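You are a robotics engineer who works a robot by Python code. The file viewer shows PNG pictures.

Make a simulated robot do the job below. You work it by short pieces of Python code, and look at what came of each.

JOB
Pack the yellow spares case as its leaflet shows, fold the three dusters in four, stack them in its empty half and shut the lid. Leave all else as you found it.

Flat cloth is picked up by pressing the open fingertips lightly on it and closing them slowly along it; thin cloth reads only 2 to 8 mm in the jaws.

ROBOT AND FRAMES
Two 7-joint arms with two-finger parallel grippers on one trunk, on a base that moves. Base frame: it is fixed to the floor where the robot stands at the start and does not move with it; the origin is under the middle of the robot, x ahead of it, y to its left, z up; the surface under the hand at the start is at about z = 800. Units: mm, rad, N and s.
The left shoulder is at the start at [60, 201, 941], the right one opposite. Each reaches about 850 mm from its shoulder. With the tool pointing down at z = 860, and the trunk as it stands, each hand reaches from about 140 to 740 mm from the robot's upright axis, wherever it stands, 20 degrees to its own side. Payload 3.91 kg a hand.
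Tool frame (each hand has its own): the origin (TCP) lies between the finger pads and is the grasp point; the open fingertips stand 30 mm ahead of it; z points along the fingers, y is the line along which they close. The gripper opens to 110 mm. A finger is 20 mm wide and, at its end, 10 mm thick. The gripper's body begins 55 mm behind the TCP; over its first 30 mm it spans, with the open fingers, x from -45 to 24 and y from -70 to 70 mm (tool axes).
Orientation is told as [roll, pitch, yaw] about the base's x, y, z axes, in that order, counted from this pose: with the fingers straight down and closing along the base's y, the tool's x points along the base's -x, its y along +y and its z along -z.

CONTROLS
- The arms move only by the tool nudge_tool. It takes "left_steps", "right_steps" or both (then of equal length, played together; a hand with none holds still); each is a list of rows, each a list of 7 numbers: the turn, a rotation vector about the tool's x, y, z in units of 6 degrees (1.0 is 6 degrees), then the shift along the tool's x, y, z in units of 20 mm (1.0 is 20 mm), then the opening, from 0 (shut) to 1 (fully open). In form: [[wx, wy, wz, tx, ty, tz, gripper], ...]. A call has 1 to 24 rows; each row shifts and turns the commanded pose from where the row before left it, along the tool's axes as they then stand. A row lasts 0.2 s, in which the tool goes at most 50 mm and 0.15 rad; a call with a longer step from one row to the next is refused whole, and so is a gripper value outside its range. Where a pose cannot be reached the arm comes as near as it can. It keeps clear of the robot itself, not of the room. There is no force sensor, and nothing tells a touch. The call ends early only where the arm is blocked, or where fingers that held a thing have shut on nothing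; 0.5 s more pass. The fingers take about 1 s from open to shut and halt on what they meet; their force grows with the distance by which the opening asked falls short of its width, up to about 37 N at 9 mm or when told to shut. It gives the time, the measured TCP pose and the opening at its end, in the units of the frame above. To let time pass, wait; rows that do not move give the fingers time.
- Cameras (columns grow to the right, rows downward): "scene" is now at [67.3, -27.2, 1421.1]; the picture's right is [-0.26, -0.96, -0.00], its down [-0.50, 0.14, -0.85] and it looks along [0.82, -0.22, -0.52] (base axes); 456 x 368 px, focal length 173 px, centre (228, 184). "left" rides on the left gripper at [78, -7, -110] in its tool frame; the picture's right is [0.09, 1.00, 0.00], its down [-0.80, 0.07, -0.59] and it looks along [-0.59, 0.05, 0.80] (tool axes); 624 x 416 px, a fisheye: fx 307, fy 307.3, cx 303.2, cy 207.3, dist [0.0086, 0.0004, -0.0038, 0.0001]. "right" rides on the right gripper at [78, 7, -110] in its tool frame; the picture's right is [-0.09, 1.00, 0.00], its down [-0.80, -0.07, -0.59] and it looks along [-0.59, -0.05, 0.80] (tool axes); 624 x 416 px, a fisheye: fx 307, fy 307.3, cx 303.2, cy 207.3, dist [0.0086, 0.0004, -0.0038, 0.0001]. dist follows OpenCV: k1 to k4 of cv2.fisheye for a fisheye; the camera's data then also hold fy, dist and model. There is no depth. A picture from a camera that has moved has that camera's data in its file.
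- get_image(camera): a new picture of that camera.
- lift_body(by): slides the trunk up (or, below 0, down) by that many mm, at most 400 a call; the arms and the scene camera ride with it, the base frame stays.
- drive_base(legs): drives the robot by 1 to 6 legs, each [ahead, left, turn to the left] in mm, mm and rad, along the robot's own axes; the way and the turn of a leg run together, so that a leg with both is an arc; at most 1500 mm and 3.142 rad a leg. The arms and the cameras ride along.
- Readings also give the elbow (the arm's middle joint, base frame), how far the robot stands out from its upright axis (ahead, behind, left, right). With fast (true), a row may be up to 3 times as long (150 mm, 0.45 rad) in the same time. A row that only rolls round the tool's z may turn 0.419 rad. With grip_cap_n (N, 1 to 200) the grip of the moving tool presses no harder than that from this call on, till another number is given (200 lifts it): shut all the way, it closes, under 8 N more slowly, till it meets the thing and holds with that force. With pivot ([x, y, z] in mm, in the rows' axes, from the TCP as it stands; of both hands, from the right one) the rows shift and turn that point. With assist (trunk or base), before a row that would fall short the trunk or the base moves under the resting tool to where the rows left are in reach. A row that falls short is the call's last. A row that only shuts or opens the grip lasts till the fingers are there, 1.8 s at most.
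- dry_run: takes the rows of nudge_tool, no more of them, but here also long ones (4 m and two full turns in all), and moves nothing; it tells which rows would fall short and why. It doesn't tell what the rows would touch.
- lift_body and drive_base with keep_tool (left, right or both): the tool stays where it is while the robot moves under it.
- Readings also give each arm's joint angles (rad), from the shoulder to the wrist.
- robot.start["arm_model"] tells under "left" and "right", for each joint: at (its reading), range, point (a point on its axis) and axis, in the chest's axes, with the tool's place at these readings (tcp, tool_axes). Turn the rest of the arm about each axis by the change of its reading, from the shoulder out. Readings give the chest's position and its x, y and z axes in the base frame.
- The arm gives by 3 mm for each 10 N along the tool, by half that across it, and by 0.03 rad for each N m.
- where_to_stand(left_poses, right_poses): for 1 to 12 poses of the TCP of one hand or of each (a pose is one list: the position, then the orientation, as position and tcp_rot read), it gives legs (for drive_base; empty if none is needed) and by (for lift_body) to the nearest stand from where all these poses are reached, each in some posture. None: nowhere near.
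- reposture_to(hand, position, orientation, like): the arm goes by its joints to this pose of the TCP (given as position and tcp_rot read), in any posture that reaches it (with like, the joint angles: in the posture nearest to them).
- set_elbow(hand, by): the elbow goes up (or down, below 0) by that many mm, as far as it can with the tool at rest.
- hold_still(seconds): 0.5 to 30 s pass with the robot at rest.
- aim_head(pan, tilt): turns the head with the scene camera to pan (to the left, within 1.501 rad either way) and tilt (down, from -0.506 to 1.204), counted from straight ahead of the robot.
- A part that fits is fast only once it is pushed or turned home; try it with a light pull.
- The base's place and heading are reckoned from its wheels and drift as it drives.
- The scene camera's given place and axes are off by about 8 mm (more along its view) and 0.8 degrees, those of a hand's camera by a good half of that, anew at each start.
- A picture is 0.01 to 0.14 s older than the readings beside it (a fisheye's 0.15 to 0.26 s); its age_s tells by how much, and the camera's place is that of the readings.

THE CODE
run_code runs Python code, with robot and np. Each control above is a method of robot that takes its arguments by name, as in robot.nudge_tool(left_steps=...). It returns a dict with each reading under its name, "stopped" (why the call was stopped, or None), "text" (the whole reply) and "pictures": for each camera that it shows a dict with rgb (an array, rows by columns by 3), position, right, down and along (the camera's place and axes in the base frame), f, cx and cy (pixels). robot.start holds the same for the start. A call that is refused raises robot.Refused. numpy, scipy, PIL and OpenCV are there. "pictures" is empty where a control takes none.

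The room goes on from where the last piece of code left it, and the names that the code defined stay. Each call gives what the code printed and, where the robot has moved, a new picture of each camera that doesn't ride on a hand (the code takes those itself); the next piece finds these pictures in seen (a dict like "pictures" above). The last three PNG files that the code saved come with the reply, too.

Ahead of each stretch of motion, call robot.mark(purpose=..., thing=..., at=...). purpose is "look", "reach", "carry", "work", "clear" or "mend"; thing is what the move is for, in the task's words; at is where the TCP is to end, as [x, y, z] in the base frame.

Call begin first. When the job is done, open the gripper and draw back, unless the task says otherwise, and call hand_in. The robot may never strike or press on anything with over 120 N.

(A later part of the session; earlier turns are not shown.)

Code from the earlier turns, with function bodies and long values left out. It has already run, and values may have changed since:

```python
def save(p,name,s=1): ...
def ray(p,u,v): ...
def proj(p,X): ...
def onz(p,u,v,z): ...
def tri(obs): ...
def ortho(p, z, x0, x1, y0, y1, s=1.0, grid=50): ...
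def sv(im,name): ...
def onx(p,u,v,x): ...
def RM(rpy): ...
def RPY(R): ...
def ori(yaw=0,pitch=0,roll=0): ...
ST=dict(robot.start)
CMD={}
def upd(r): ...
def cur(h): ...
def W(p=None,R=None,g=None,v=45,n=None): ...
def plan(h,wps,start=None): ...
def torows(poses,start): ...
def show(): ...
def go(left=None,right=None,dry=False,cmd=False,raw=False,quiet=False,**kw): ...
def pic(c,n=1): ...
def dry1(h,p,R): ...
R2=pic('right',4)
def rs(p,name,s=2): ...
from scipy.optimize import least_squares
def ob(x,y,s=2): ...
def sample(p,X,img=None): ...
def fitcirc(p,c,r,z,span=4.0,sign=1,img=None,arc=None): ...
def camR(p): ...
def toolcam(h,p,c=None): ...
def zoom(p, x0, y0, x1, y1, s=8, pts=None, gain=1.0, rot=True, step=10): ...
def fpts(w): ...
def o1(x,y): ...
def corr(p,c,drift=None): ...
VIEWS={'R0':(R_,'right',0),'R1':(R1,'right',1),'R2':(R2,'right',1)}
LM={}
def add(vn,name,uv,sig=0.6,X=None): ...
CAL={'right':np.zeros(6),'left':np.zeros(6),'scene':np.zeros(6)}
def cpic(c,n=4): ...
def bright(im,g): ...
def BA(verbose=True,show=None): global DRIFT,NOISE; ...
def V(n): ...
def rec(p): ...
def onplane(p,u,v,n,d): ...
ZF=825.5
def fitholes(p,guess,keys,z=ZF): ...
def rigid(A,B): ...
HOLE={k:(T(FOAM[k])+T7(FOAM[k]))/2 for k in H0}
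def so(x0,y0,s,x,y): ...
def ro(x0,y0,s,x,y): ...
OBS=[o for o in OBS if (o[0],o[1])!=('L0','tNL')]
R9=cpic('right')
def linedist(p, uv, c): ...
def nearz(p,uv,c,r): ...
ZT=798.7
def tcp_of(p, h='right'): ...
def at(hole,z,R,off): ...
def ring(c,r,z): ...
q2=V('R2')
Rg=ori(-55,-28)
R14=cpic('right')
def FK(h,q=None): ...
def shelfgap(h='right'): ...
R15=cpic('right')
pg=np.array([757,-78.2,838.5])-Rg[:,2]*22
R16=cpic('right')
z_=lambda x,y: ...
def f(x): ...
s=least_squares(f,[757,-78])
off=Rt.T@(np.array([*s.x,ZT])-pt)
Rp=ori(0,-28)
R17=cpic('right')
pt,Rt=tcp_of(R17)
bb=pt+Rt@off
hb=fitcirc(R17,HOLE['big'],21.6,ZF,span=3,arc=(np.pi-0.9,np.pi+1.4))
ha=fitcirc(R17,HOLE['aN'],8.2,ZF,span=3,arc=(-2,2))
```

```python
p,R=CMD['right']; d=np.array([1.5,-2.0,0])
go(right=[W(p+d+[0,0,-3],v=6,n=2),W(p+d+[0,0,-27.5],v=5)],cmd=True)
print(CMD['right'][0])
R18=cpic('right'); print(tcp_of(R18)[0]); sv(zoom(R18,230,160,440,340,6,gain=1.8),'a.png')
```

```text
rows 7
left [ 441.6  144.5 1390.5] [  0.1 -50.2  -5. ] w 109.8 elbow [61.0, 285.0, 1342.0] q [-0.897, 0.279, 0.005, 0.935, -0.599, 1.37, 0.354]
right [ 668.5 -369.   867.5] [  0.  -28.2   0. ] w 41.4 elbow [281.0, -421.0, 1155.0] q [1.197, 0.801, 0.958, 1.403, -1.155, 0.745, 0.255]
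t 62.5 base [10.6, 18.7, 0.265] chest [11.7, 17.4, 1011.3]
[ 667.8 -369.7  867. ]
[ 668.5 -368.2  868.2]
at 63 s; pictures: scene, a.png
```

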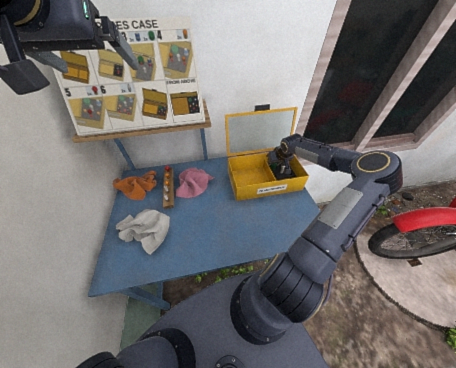

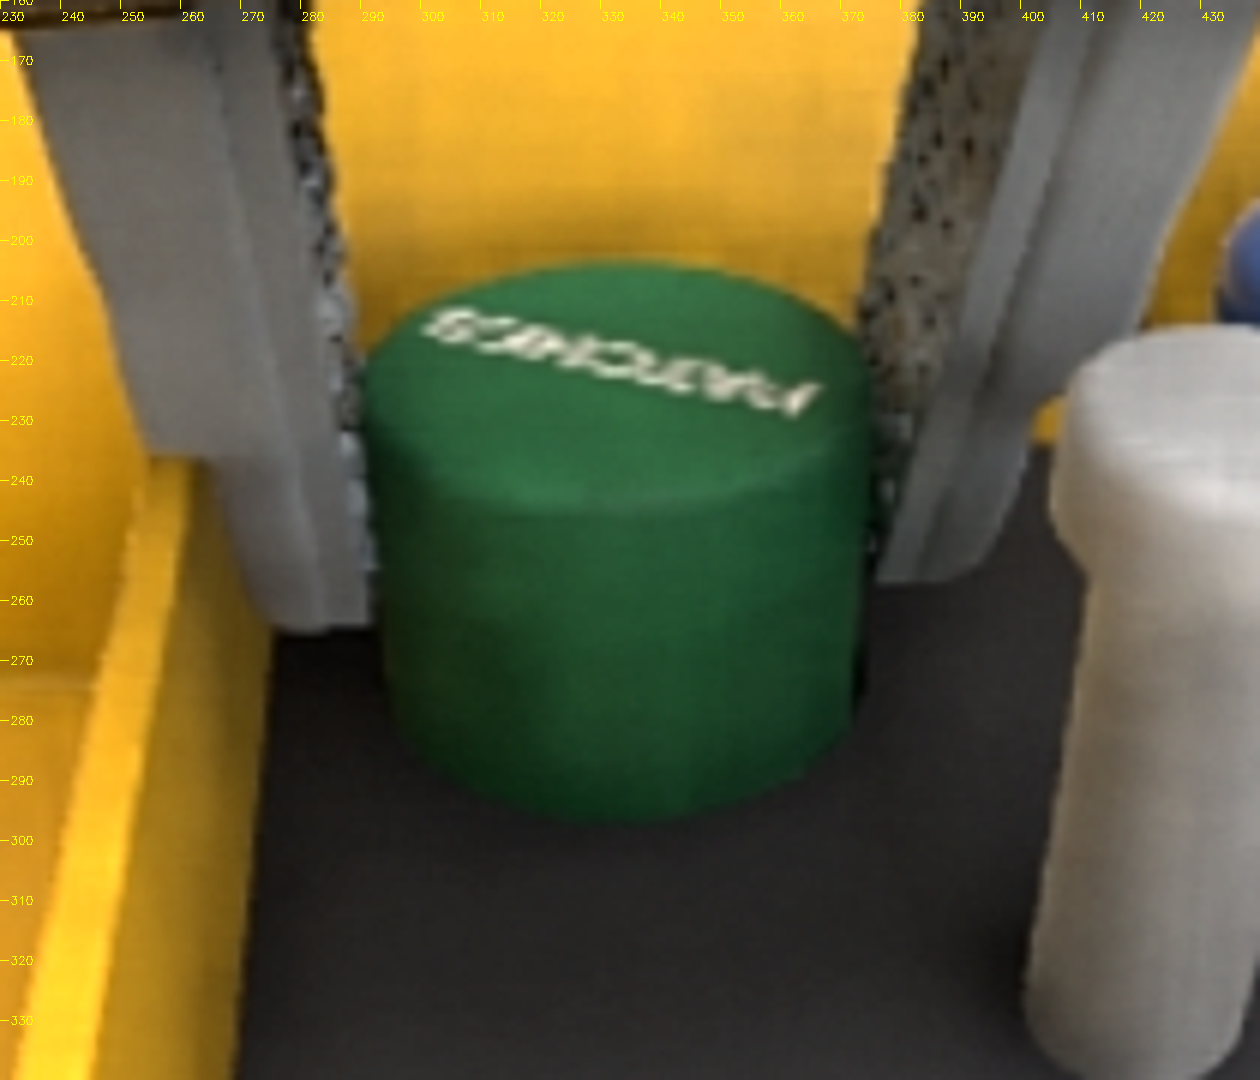

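```python
p,R=CMD['right']
robot.mark(purpose='clear',thing='green can',at=[655,-368,935])
go(right=[W(p+[0,0,1],g=0.412,n=3),W(g=0.412),W(p+[0,0,30],v=15),W([655,-368,935],g=0.45,v=35)],cmd=True,grip_cap_n=200,quiet=True)
R19=cpic('right'); sv(zoom(R19,200,160,520,416,4,gain=1.3),'a.png')
Ra=ori(15,-24); ga=np.array([666.3,173.6,838.])
robot.mark(purpose='reach',thing='amber bulb',at=(ga-Ra[:,2]*24).tolist())
go(right=[W([615,-280,950],ori(0,-26)),W([595,60,935],Ra,g=0.33,v=50),W([615,150,925],v=45),W(ga-Ra[:,2]*72,v=20)],cmd=True); print(shelfgap())
R20=cpic('right'); rs(R20,'b.png')
```

```text
rows 15
left [ 441.4  145.6 1390.5] [  0.1 -50.2  -5. ] w 109.8 elbow [61.0, 284.0, 1341.0] q [-0.901, 0.279, 0.005, 0.935, -0.602, 1.372, 0.356]
right [638.  167.3 904. ] [  0.1 -24.3  14.6] w 37.6 elbow [430.1, -136.0, 1145.0] q [0.021, 1.129, 0.813, 1.196, -1.408, 1.15, 1.004]
t 68.5 base [10.6, 18.7, 0.265] chest [12.2, 18.6, 1011.0]
(array([ 554.8,  146.4, 1091.8]), 50, 26)
at 68 s; pictures: scene, a.png, b.png
```

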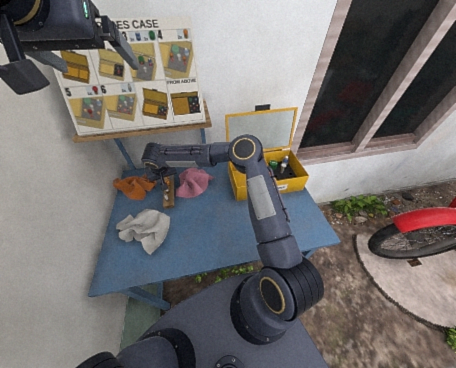

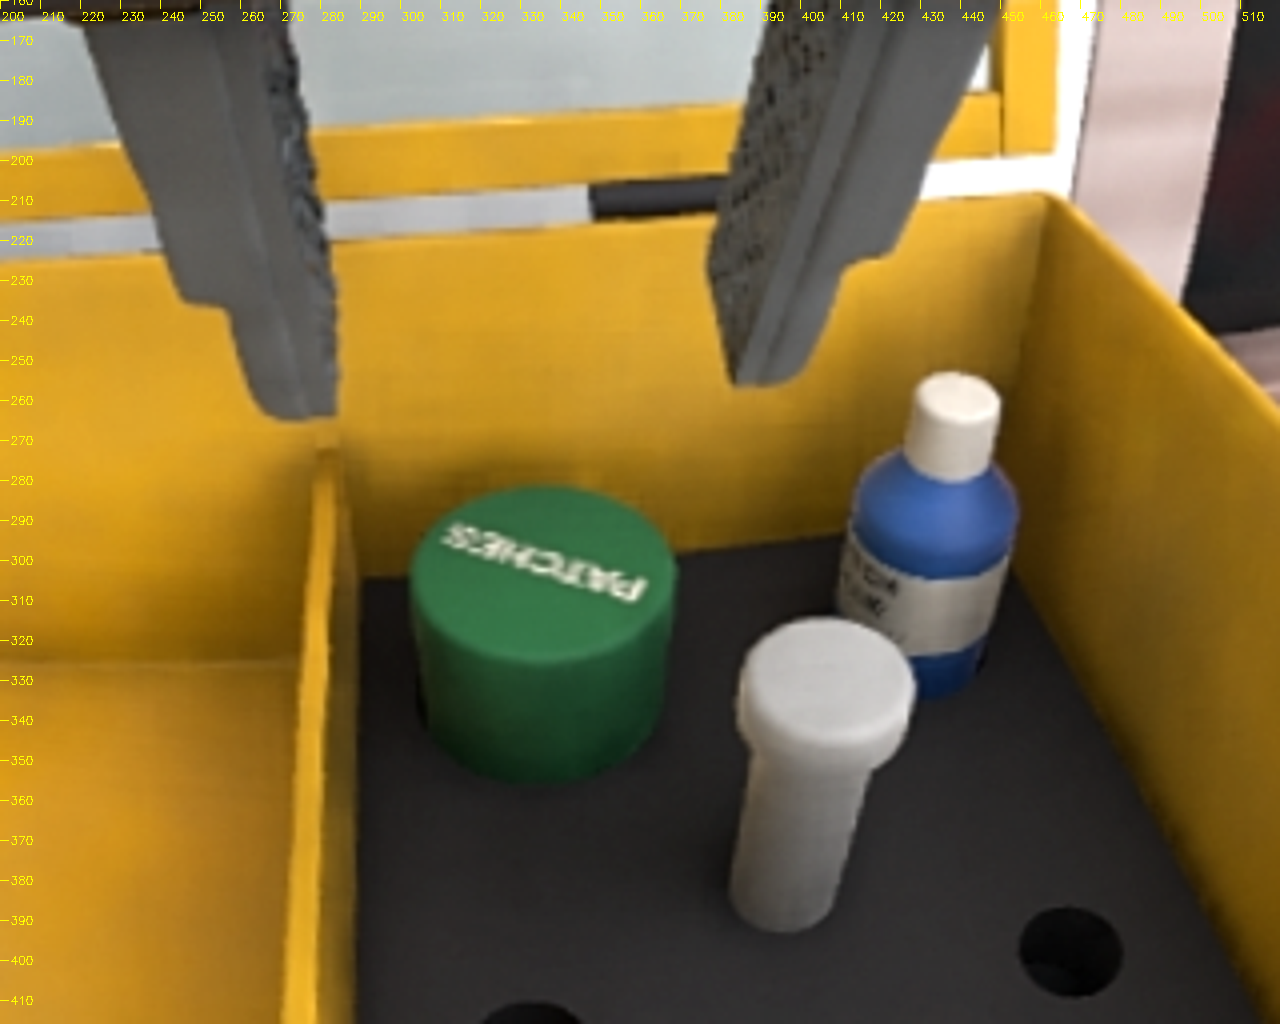

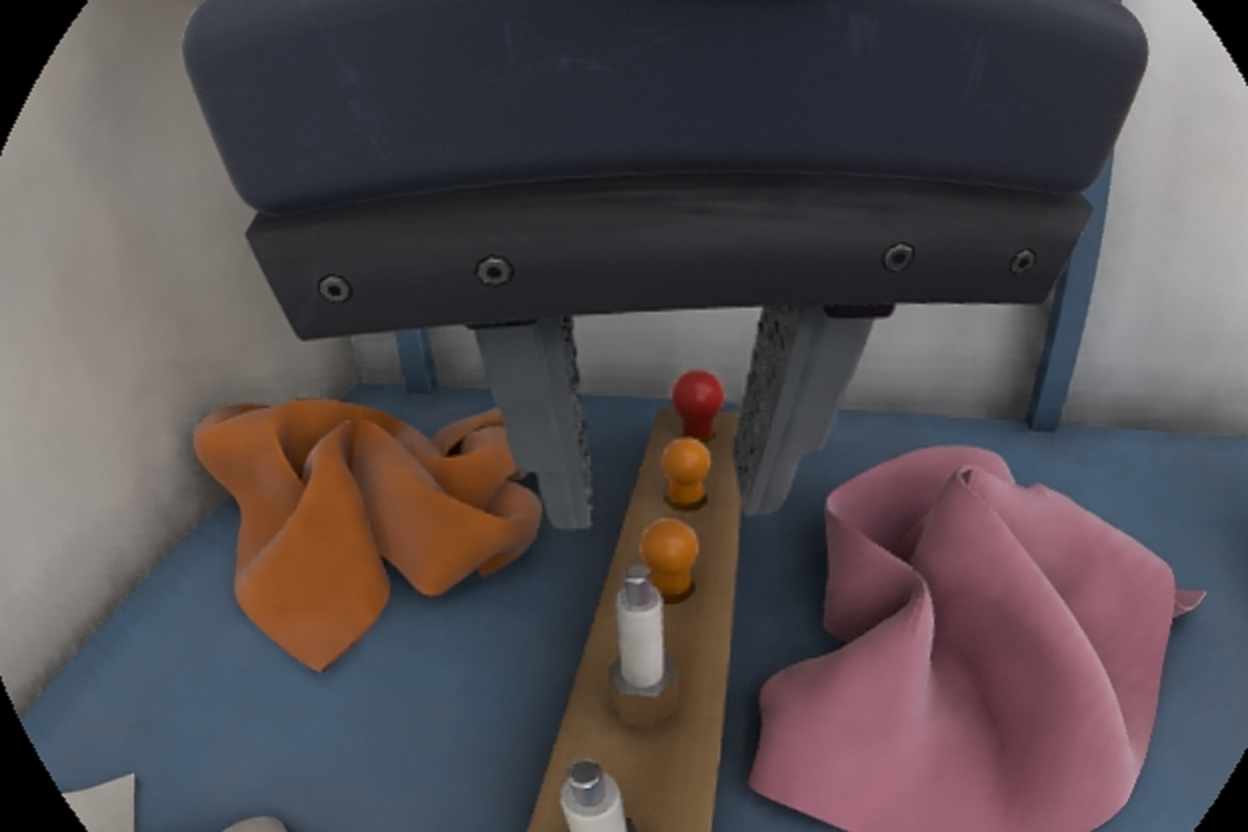

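```python
sv(zoom(R20,270,175,400,416,6,gain=1.4),'a.png')
sv(np.vstack([zoom(R2,455,145,545,200,12,gain=1.4,step=5)]),'b.png')
sv(zoom(R9,490,125,590,245,10,gain=1.4),'c.png')
```

```text
at 68 s; pictures: a.png, b.png, c.png
```

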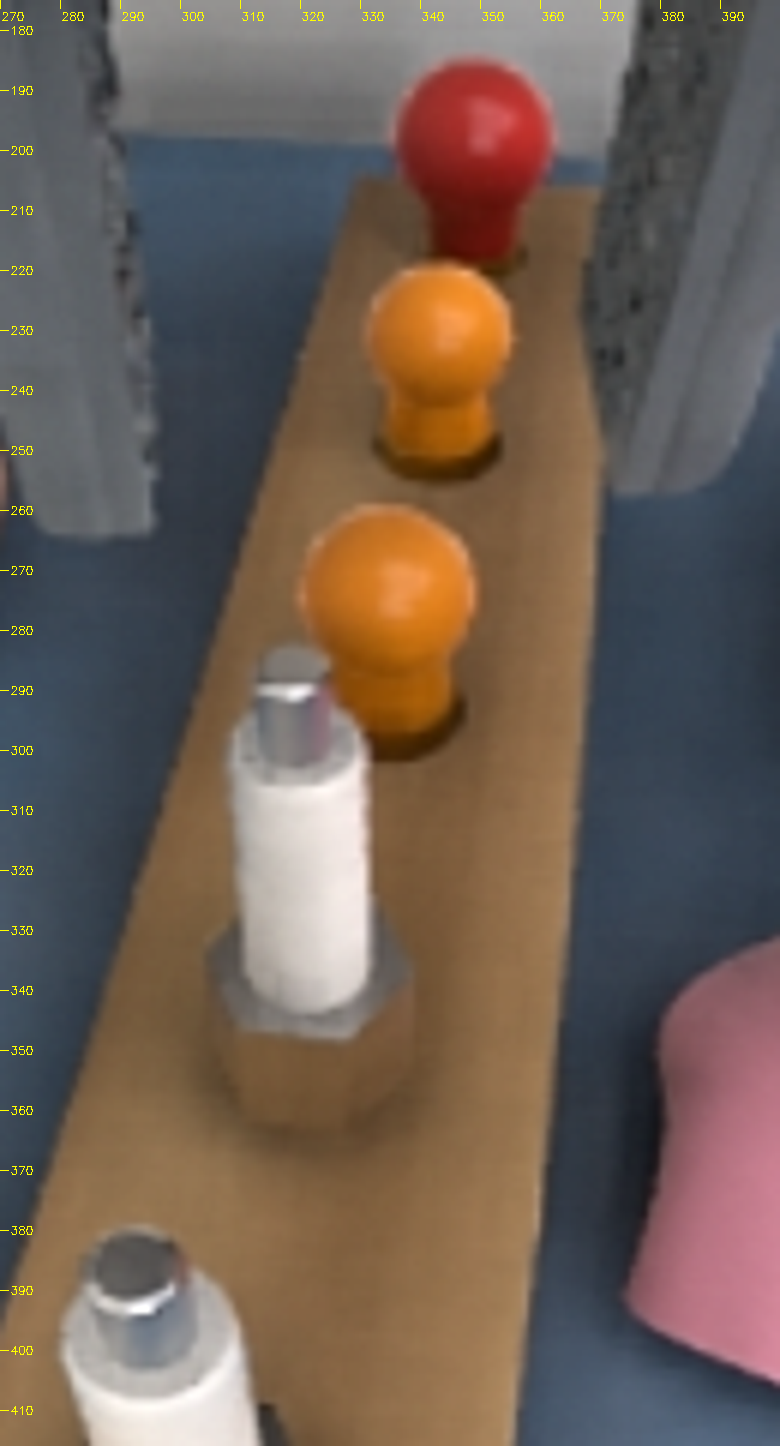

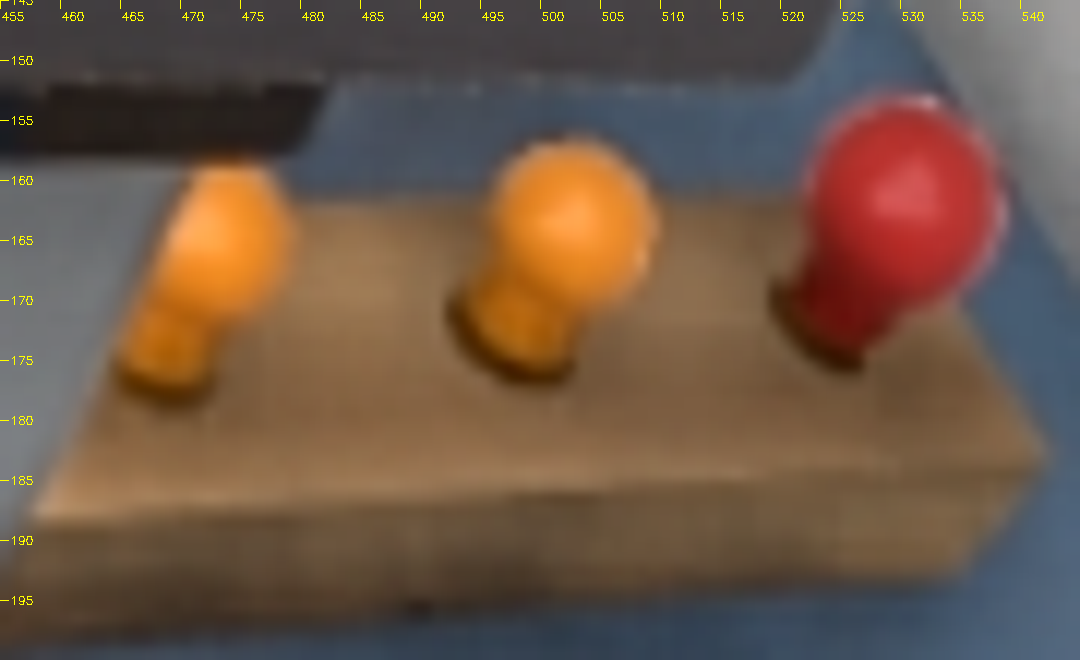

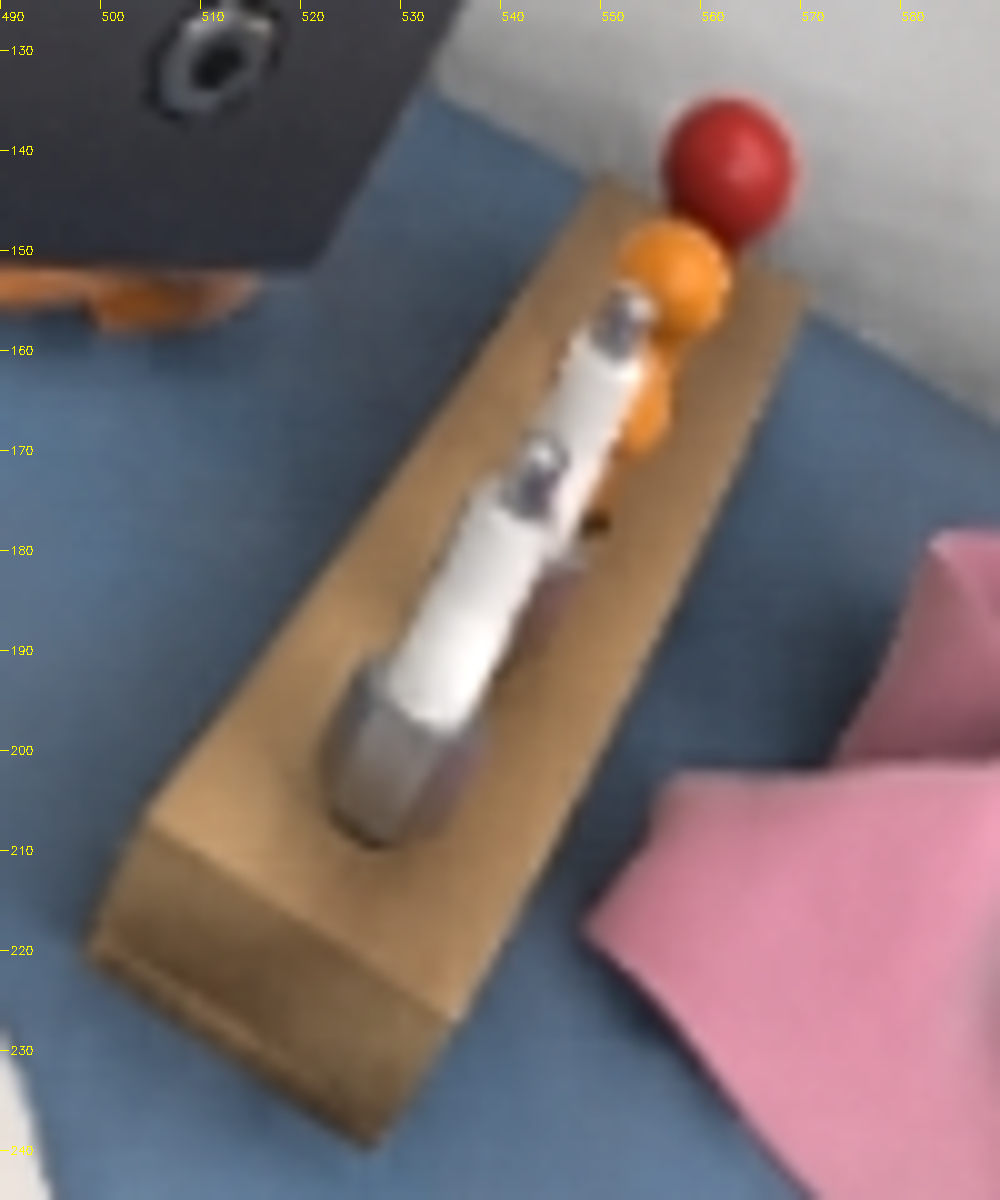

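```python
VIEWS['R20']=(R20['raw'],'right',1)
OBS=[o for o in OBS if not (o[0] in('R2','R9') and o[1] in('redb','amb2','plug1','plug2'))]
for n,(x,y) in dict(redb=(474,137),amb2=(440,336),amb1=(388,594),plug2=(293,668),plug1=(134,1266),rkFL=(358,175)).items(): add('R20',n,ro(270,175,6,x,y),0.4)
for n,(x,y) in dict(redb=(905,198),amb2=(574,223),amb1=(216,237),rkFR=(1047,458)).items(): add('R2',n,ro(455,145,12,x,y),0.4)
for n,(x,y) in dict(redb=(729,168),amb2=(674,277),plug2=(628,296),plug1=(543,450),rkFL=(600,172),rkFR=(809,288),rkNL=(148,812),rkNR=(463,1018)).items(): add('R9',n,ro(490,125,10,x,y),0.5)
add('R2','rkNL',ro(360,140,5,60,130),.7); add('R2','rkNR',ro(360,140,5,96,266),.7)
add('R20','pinktip',ob(1207,591),0.7); add('R20','tFL',ob(359,384),0.7); add('R20','greyB',ob(135,773),0.7)
for n in('rkFL','rkFR','rkNL','rkNR'): LM[n]=np.array([795 if 'F' in n else 545,200 if n[-1]=='L' else 150,820.])
BA(False,['tNL','redb','amb1','amb2','plug1','plug2','rkFL','rkFR','rkNL','rkNR'])
print(NOISE['R20'])
q=V('R20')
for n,w in(('redb',160),('amb2',146),('amb1',176)): print(n,'dia',np.linalg.norm(LM[n]-q['position'])*w/6/307)
for x,y in[(232,760),(368,760),(243,970),(373,970),(207,960),(413,965)]: print(np.round(linedist(q,ro(270,175,6,x,y),LM['plug2']),1))
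print('ins top',nearz(q,ro(270,175,6,298,788),LM['plug2'],5.3),'ins bot',nearz(q,ro(270,175,6,308,1011),LM['plug2'],5.5),'hex bot',nearz(q,ro(270,175,6,312,1130),LM['plug2'],8.5))
for x,y in[(385,430),(493,430),(372,445),(502,448)]: print(np.round(linedist(q,ro(270,175,6,x,y),LM['amb2']),1))
```

```text
right [ 5.3 -2.2  0.3] [-0.2, 0.32, -0.23]
left [-1.1  2.9 -3.2] [0.02, -0.25, -0.29]
scene [ 1.6  4.6 -1.5] [-0.03, -0.49, 0.29]
{0: [-0.652, -0.0442, -0.0044]} [29.8  9.5  0.6] rms 0.5179321710221968
big res [(('L0', 'amb1'), 2.7)]
tNL [251.6 426.8 799.4]
redb [767.9 174.9 843. ]
amb1 [669.2 173.7 839. ]
amb2 [717.7 174.  840.3]
plug1 [569.7 172.8 874.1]
plug2 [620.8 173.4 874. ]
rkFL [799.1 198.1 818.2]
rkFR [793.  153.8 821.3]
rkNL [543.1 193.4 822.3]
rkNR [543.1 149.6 822.9]
[ 0.1 -0.5 -0.1  0.   0.   0. ]
redb dia 24.174210326882864
amb2 dia 18.74123786891768
amb1 dia 19.019214802652293
[  5.2 864.5]
[ -5.5 863.6]
[  6.  836.9]
[ -5.5 835.7]
[  9.  839.3]
[ -9.1 836.7]
ins top 866.2679239161216 ins bot 837.1856701689237 hex bot 822.038137290666
[  7.3 825.6]
[ -7.  825.6]
[  9.1 823.2]
[ -8.3 822.6]
at 68 s; pictures: none, as the robot has not moved
```

```python
ga=np.array([669.3,173.7,839.6]); pg=ga-Ra[:,2]*24
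go(right=[W(pg-Ra[:,2]*18,Ra,g=0.29,v=18),W(pg,v=9)],quiet=True)
Rq=cpic('right')
go(right=[W(g=0)],cmd=True,grip_cap_n=10); print(shelfgap())
R21=cpic('right'); sv(np.hstack([zoom(Rq,280,180,390,330,6,gain=1.4),zoom(R21,280,180,390,330,6,gain=1.4)]),'a.png')
```

```text
rows 1
left [ 441.6  145.8 1390.4] [  0.1 -50.2  -5. ] w 109.8 elbow [61.0, 284.0, 1341.0] q [-0.901, 0.279, 0.005, 0.935, -0.602, 1.372, 0.356]
right [659.7 171.4 861.3] [  0.1 -23.8  15.1] w 17.9 elbow [439.0, -122.0, 1117.0] q [0.017, 1.223, 0.766, 1.101, -1.424, 1.089, 0.953]
t 71.4 base [10.6, 18.7, 0.265] chest [12.3, 18.7, 1011.0]
(array([ 578.4,  150.2, 1050.3]), 55, 36)
at 71 s; pictures: scene, a.png
```

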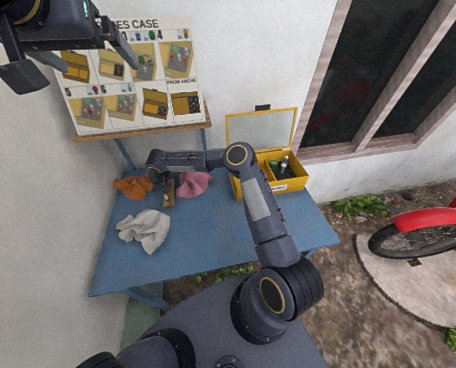

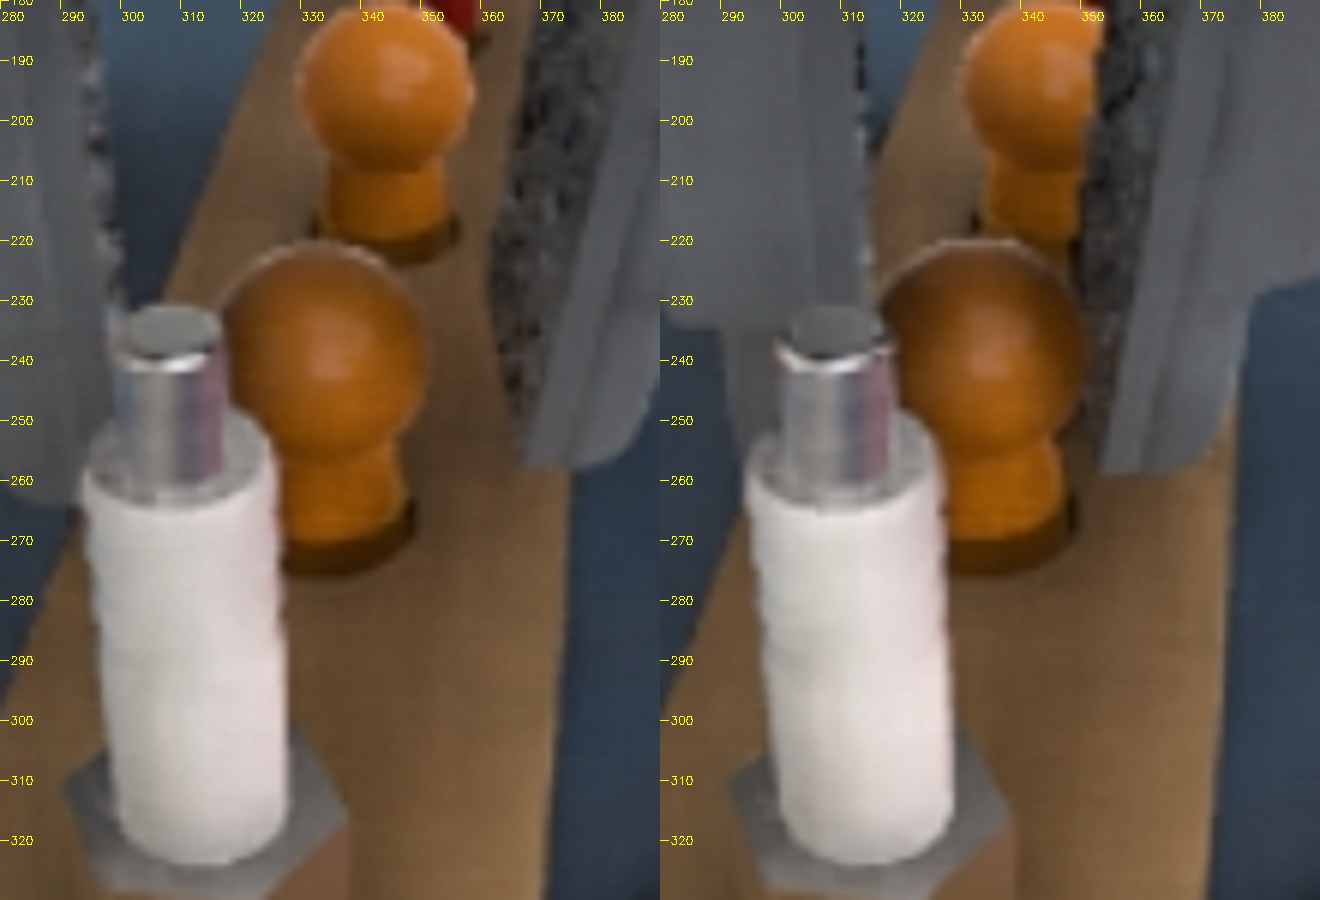

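```python
def sphere_in_tool(p,uv,h='right',y=0.0,zt=24):
    # the point on a pixel's ray nearest to the nominal grasp point, in tool axes
    q=toolcam(h,p['raw'],CAL[h]); o,d=ray(q,*uv); X=np.array([0,y,zt]); return o+d*((X-o)@d)
og=sphere_in_tool(R21,ro(280,180,6,981-660,345)); print(og)
Rp=ori(0,-24); og=np.array([0,0,24.])
robot.mark(purpose='carry',thing='amber bulb',at=at(HOLE['aN'],843,Rp,og).tolist())
go(right=[W(pg+[0,0,28],v=14),W(pg+[-18,-30,62],v=35),W([595,0,960],ori(10,-24)),W([592,-320,962],Rp,v=50),W(at(HOLE['aN'],915,Rp,og),v=35),W(at(HOLE['aN'],872,Rp,og),v=22)],cmd=True)
R22=cpic('right'); rs(R22,'a.png'); sv(zoom(R22,285,205,385,325,10,gain=2,step=5),'b.png')
```

```text
[-0.4 -0.4 23.7]
rows 19
left [ 441.7  144.5 1390.6] [  0.1 -50.2  -5. ] w 109.8 elbow [62.0, 284.0, 1341.0] q [-0.899, 0.283, 0.005, 0.929, -0.599, 1.374, 0.353]
right [ 602.5 -360.6  893.6] [ -0.2 -23.7   0.4] w 17.9 elbow [235.0, -417.0, 1199.0] q [1.347, 0.637, 1.044, 1.611, -1.063, 0.785, 0.26]
t 75.7 base [10.6, 18.7, 0.265] chest [11.7, 17.3, 1010.2]
at 76 s; pictures: scene, a.png, b.png
```

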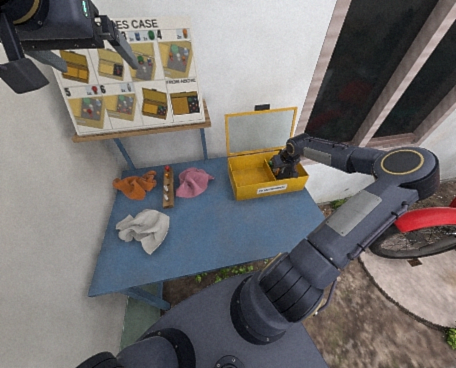

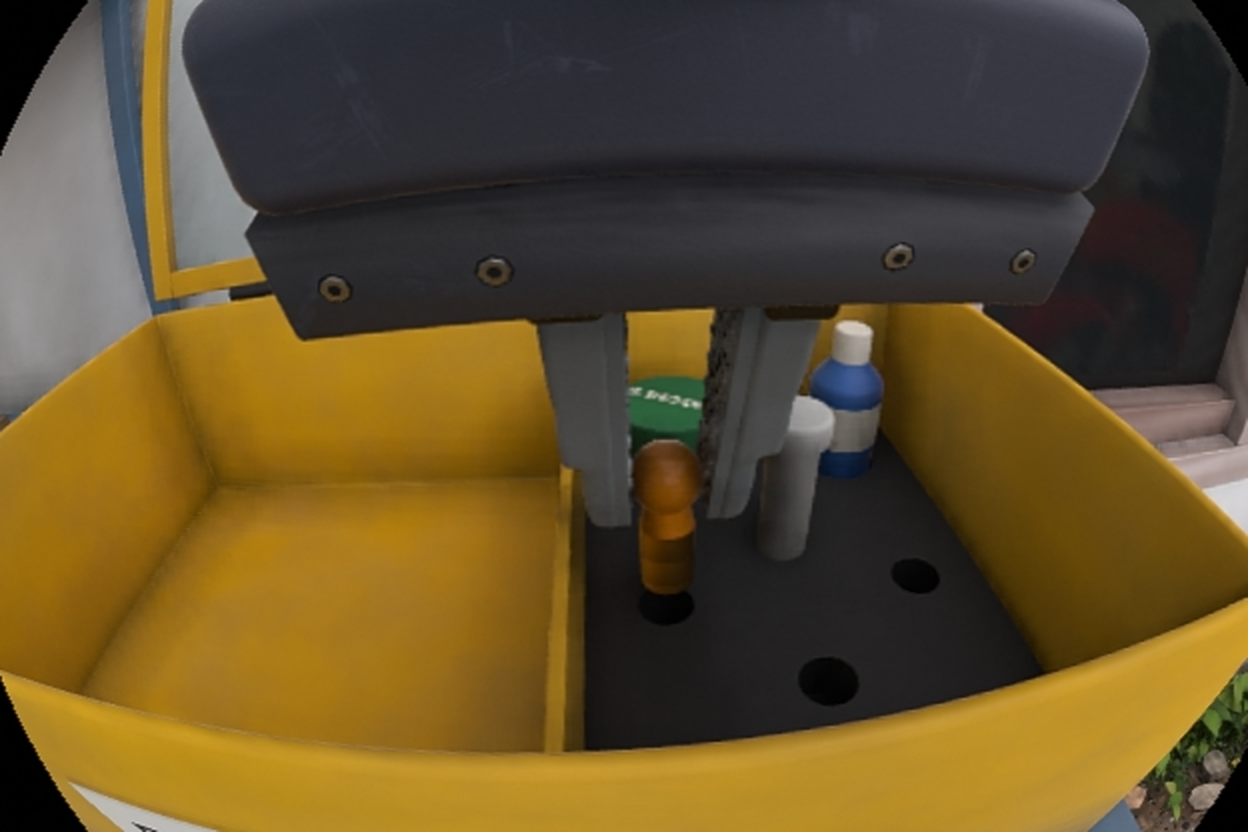

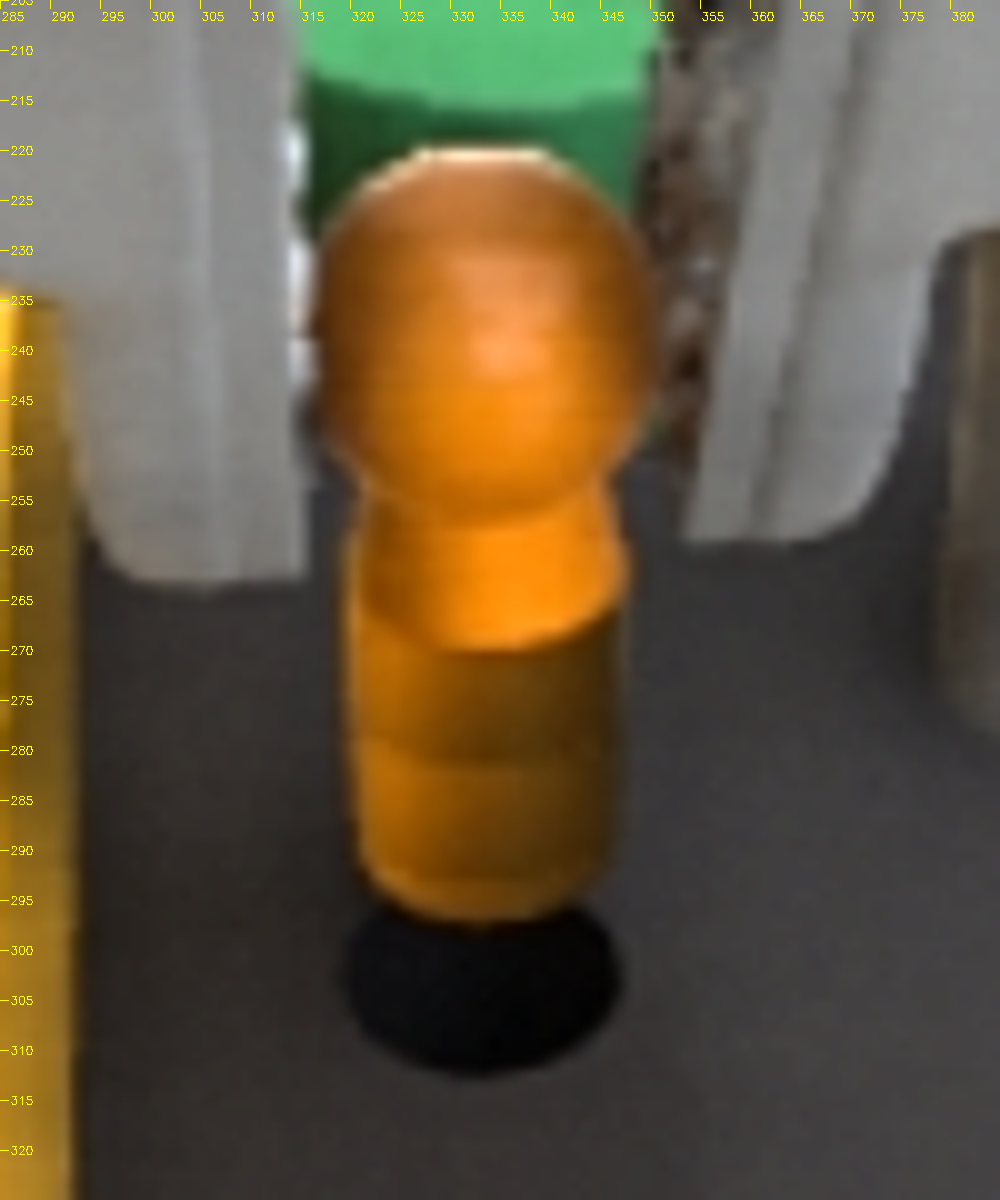

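```python
R22=cpic('right'); pt,Rt=tcp_of(R22)
z_=lambda x,y: ro(285,205,10,x,y)
og1=sphere_in_tool(R22,z_(486,330)); G=pt+Rt@og1; print(og1,'globe',G,'tcp',pt,'cmd',CMD['right'][0])
for k,arc in(('aN',(1.4,4.9)),('aF',None),('red',None)): print(k,fitcirc(R22,HOLE[k]+[2,0],8.2,ZF,span=3,arc=arc),HOLE[k])
for x,y in[(345,600),(628,600),(358,830),(618,830)]: print(np.round(linedist(R22,z_(x,y),G),1))
print('base top',nearz(R22,z_(490,650),G,7.5),'bottom',nearz(R22,z_(485,925),G,7))
```

```text
[-0.2 -0.4 23.9] globe [ 612.4 -360.1  872.6] tcp [ 602.7 -359.7  894.4] cmd [ 600.1 -359.8  893.9]
aN (array([ 612.3, -359.5]), np.float64(8.326867032164932), 0.08966792257183374) [ 609.9 -359.8]
aF (array([ 611.8, -440.6]), np.float64(8.237170793002473), 0.14564746061968198) [ 609.6 -440.1]
red (array([ 577.7, -399.9]), np.float64(8.294953239734205), 0.09208264889826986) [ 575.7 -399.9]
[  7.7 855.2]
[ -7.5 855. ]
[  7.5 837.9]
[ -7.3 837.7]
base top 857.7708548794849 bottom 836.809147325525
at 76 s; pictures: none, as the robot has not moved
```

```python
p,R=CMD['right']; d=np.array([-0.1,0.5,0])
go(right=[W(p+d+[0,0,-7],v=7),W(p+d+[0,0,-29.5],v=5)],cmd=True)
R23=cpic('right'); print(tcp_of(R23)[0],CMD['right'][0]); sv(zoom(R23,265,185,405,305,8,gain=2),'a.png')
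```

```text
rows 7
left [ 441.7  144.3 1390.5] [  0.1 -50.2  -5. ] w 109.8 elbow [62.0, 284.0, 1341.0] q [-0.899, 0.283, 0.005, 0.93, -0.599, 1.374, 0.353]
right [ 602.8 -359.9  865.4] [ -0.2 -23.8   0.4] w 17.9 elbow [243.9, -421.0, 1188.0] q [1.319, 0.675, 0.979, 1.627, -1.119, 0.724, 0.3]
t 77.5 base [10.6, 18.7, 0.265] chest [11.6, 17.3, 1010.3]
[ 602.9 -359.1  866.2] [ 600.  -359.3  864.4]
at 77 s; pictures: scene, a.png
```

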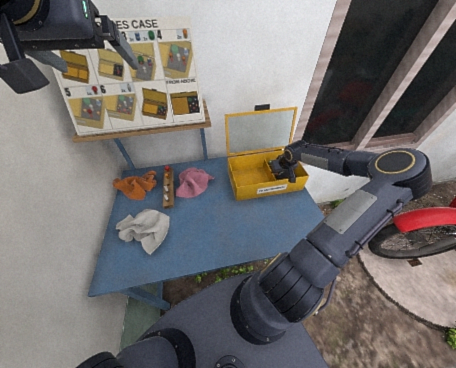

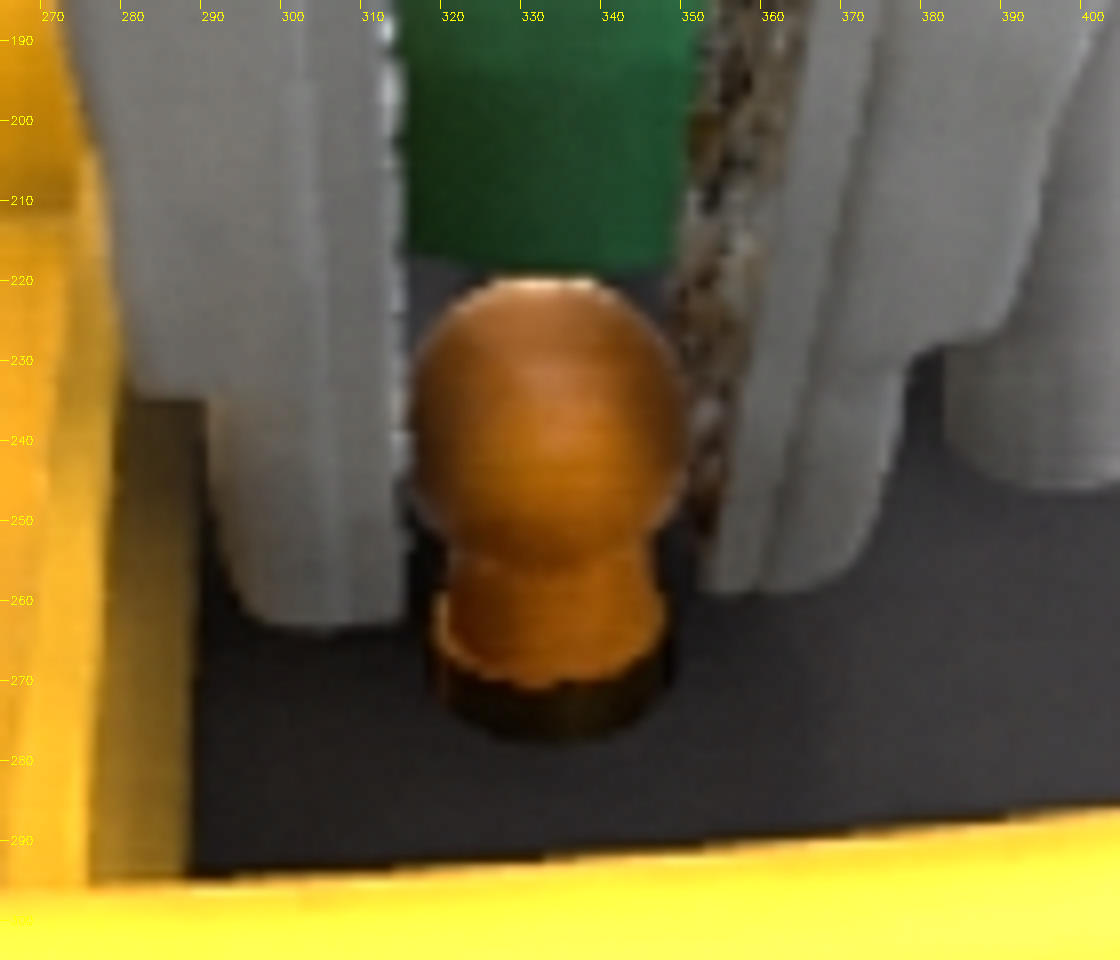

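```python
p,R=CMD['right']
robot.mark(purpose='clear',thing='amber bulb',at=[595,-355,940])
go(right=[W(p+[0,0,1],g=0.215,n=3),W(g=0.215),W(p+[0,0,28],v=14),W([595,-355,940],g=0.27,v=40)],cmd=True,grip_cap_n=200,quiet=True)
R24=cpic('right'); sv(zoom(R24,220,160,520,416,4,gain=1.3),'a.png')
ga=np.array([717.8,174.0,840.3]); pg=ga-Ra[:,2]*24
robot.mark(purpose='reach',thing='amber bulb',at=pg.tolist())
go(right=[W([595,60,935],Ra,g=0.31,v=50),W([628,150,915],v=45),W([668,168,886],v=28),W([692,169,878],v=14)],cmd=True); print(shelfgap())
R25=cpic('right'); sv(zoom(R25,270,170,400,330,7,gain=1.4),'b.png')
print('expect',proj(R25,ga),o1(*proj(R25,ga)))
```

```text
rows 16
left [ 441.5  145.7 1390.5] [  0.1 -50.2  -5. ] w 109.8 elbow [61.0, 284.0, 1341.0] q [-0.901, 0.281, 0.005, 0.932, -0.602, 1.374, 0.354]
right [691.7 169.8 877.7] [  0.2 -24.   15. ] w 32.7 elbow [440.0, -112.0, 1108.0] q [0.0, 1.26, 0.799, 0.935, -1.396, 1.131, 0.819]
t 84.3 base [10.6, 18.7, 0.265] chest [12.3, 18.7, 1010.5]
(array([ 609.6,  148. , 1065.7]), 25, 14)
expect [286.9 170.6] (np.float64(336.58594486402), np.float64(244.8912055324094))
at 84 s; pictures: scene, a.png, b.png
```

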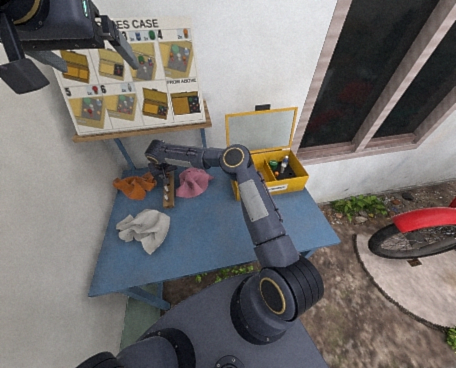

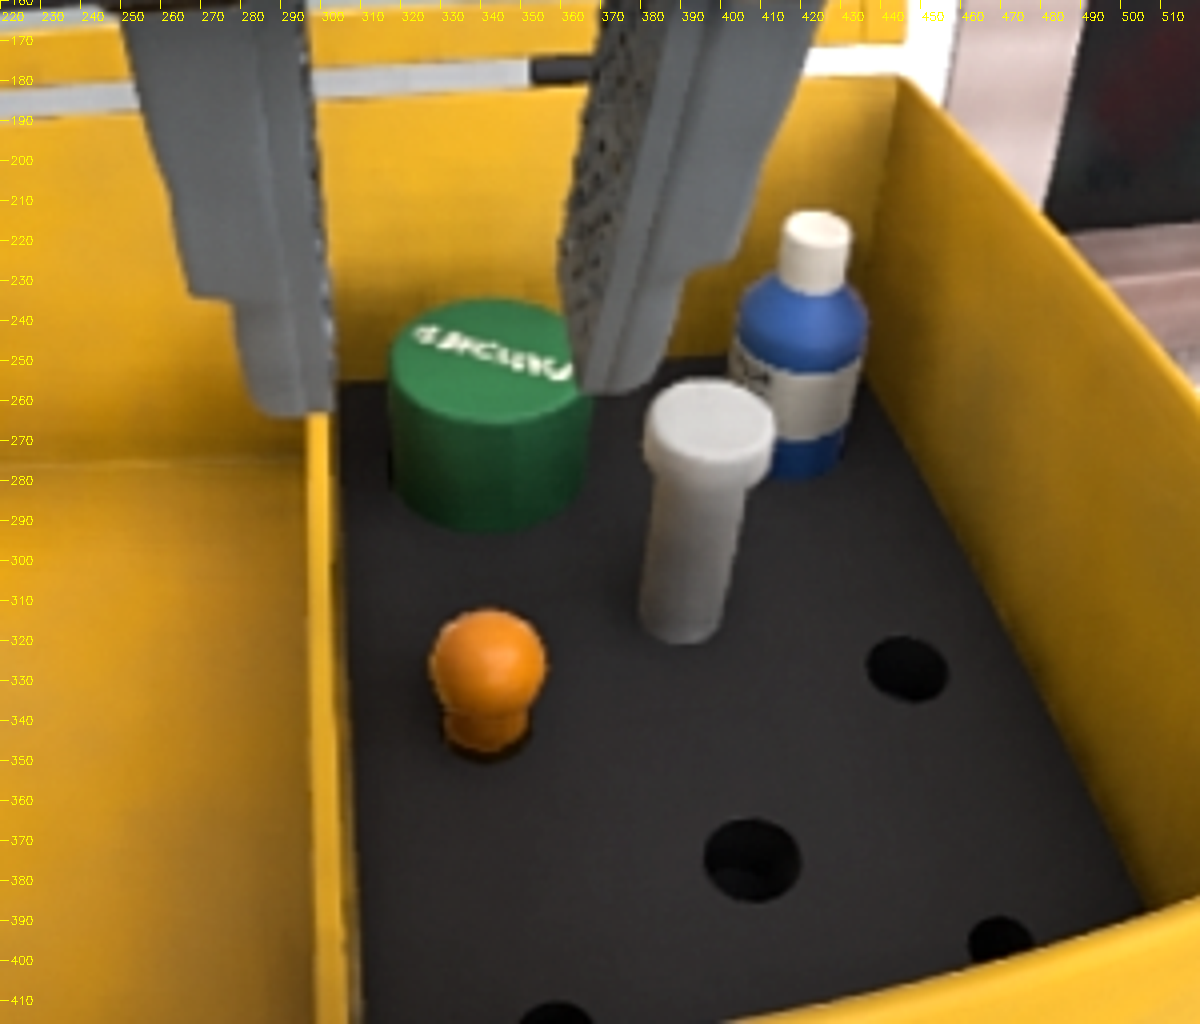

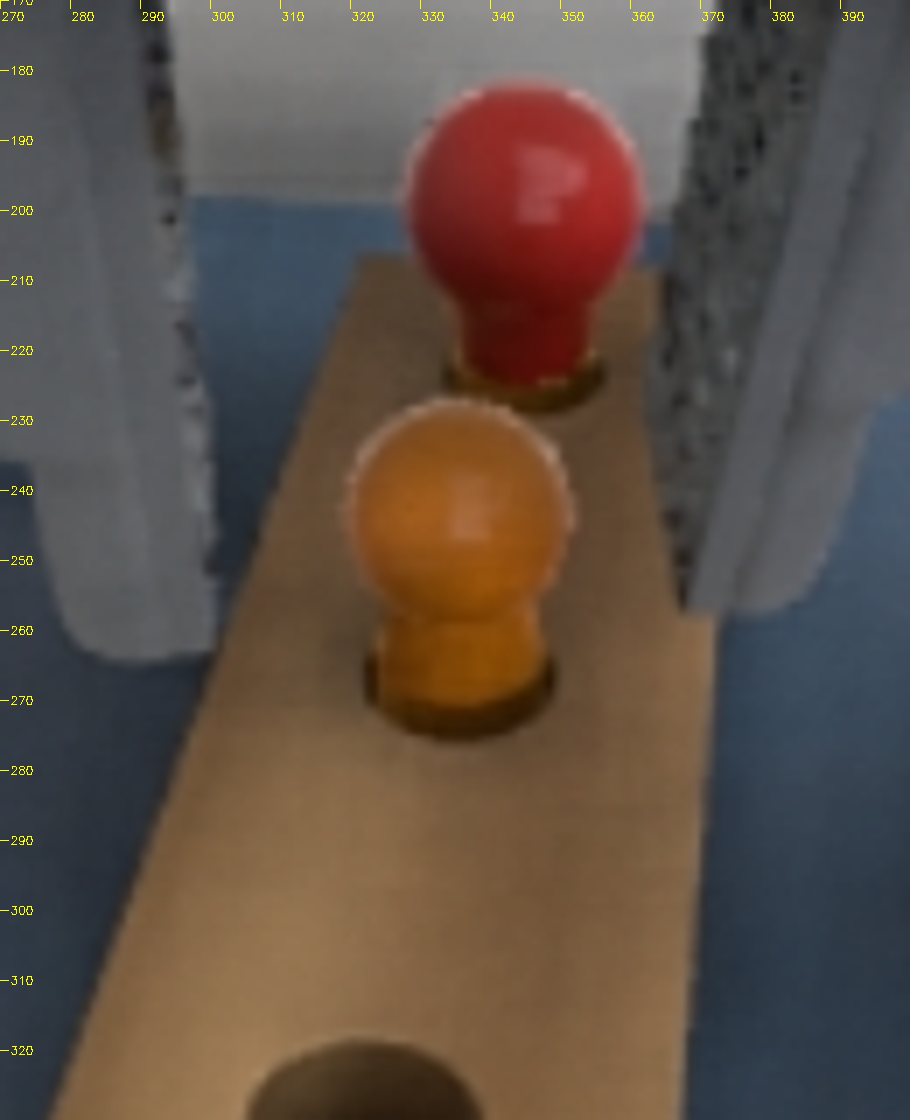

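```python
X=onz(R25,*ro(270,170,7,460,511),840.3); print(X,'red',onz(R25,*ro(270,170,7,524,200),843))
ga=np.array([(X[0]+717.8)/2,X[1],840.6]); pg=ga-Ra[:,2]*24
go(right=[W(pg+[-5,-1,6],Ra,g=0.28,v=14),W(pg,v=8)],quiet=True)
go(right=[W(g=0)],cmd=True,grip_cap_n=10); print(shelfgap())
R26=cpic('right')
assert 15<ST['right_width']<21
robot.mark(purpose='carry',thing='amber bulb',at=at(HOLE['aF'],843,Rp,og).tolist())
Ra2=ori(15,-28); g2=ga+[-2,-0.5,22]
go(right=[W(pg+[0,0,11],v=11),W(g2-Ra2[:,2]*24,Ra2,v=12),W(g2-Ra2[:,2]*24+[-42,-3,3],v=22),W([638,135,925],Ra,v=35),W([595,0,960],ori(10,-24)),W([590,-390,962],Rp,v=50),W(at(HOLE['aF'],915,Rp,og)+[0,2,0],v=35),W(at(HOLE['aF'],870,Rp,og)+[0,0.5,0],v=23)],cmd=True)
R27=cpic('right'); sv(zoom(R26,280,180,390,330,6,gain=1.4),'a.png'); sv(zoom(R27,285,205,425,325,9,gain=2,step=5),'b.png')
```

```text
[719.5 174.8 840.3] red [770.1 175.6 843. ]
rows 1
left [ 441.5  145.8 1390.4] [  0.1 -50.2  -5. ] w 109.8 elbow [61.0, 284.0, 1341.0] q [-0.901, 0.279, 0.005, 0.932, -0.602, 1.374, 0.354]
right [709.1 171.7 863.1] [ -0.3 -24.1  15.2] w 17.9 elbow [442.0, -99.0, 1093.0] q [-0.021, 1.318, 0.784, 0.829, -1.391, 1.121, 0.756]
t 86.7 base [10.6, 18.7, 0.265] chest [12.4, 18.7, 1010.5]
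(array([ 626.1,  151.9, 1050.9]), 34, 29)
rows 22
left [ 441.8  144.5 1390.5] [  0.1 -50.2  -5. ] w 109.8 elbow [62.0, 284.0, 1341.0] q [-0.897, 0.283, 0.005, 0.929, -0.599, 1.374, 0.351]
right [ 602.6 -440.4  893.9] [ -0.4 -23.8   0.3] w 17.9 elbow [222.0, -434.0, 1181.0] q [1.442, 0.693, 1.052, 1.433, -0.948, 0.834, -0.017]
t 91.7 base [10.6, 18.7, 0.265] chest [11.7, 17.2, 1010.1]
at 92 s; pictures: scene, a.png, b.png
```

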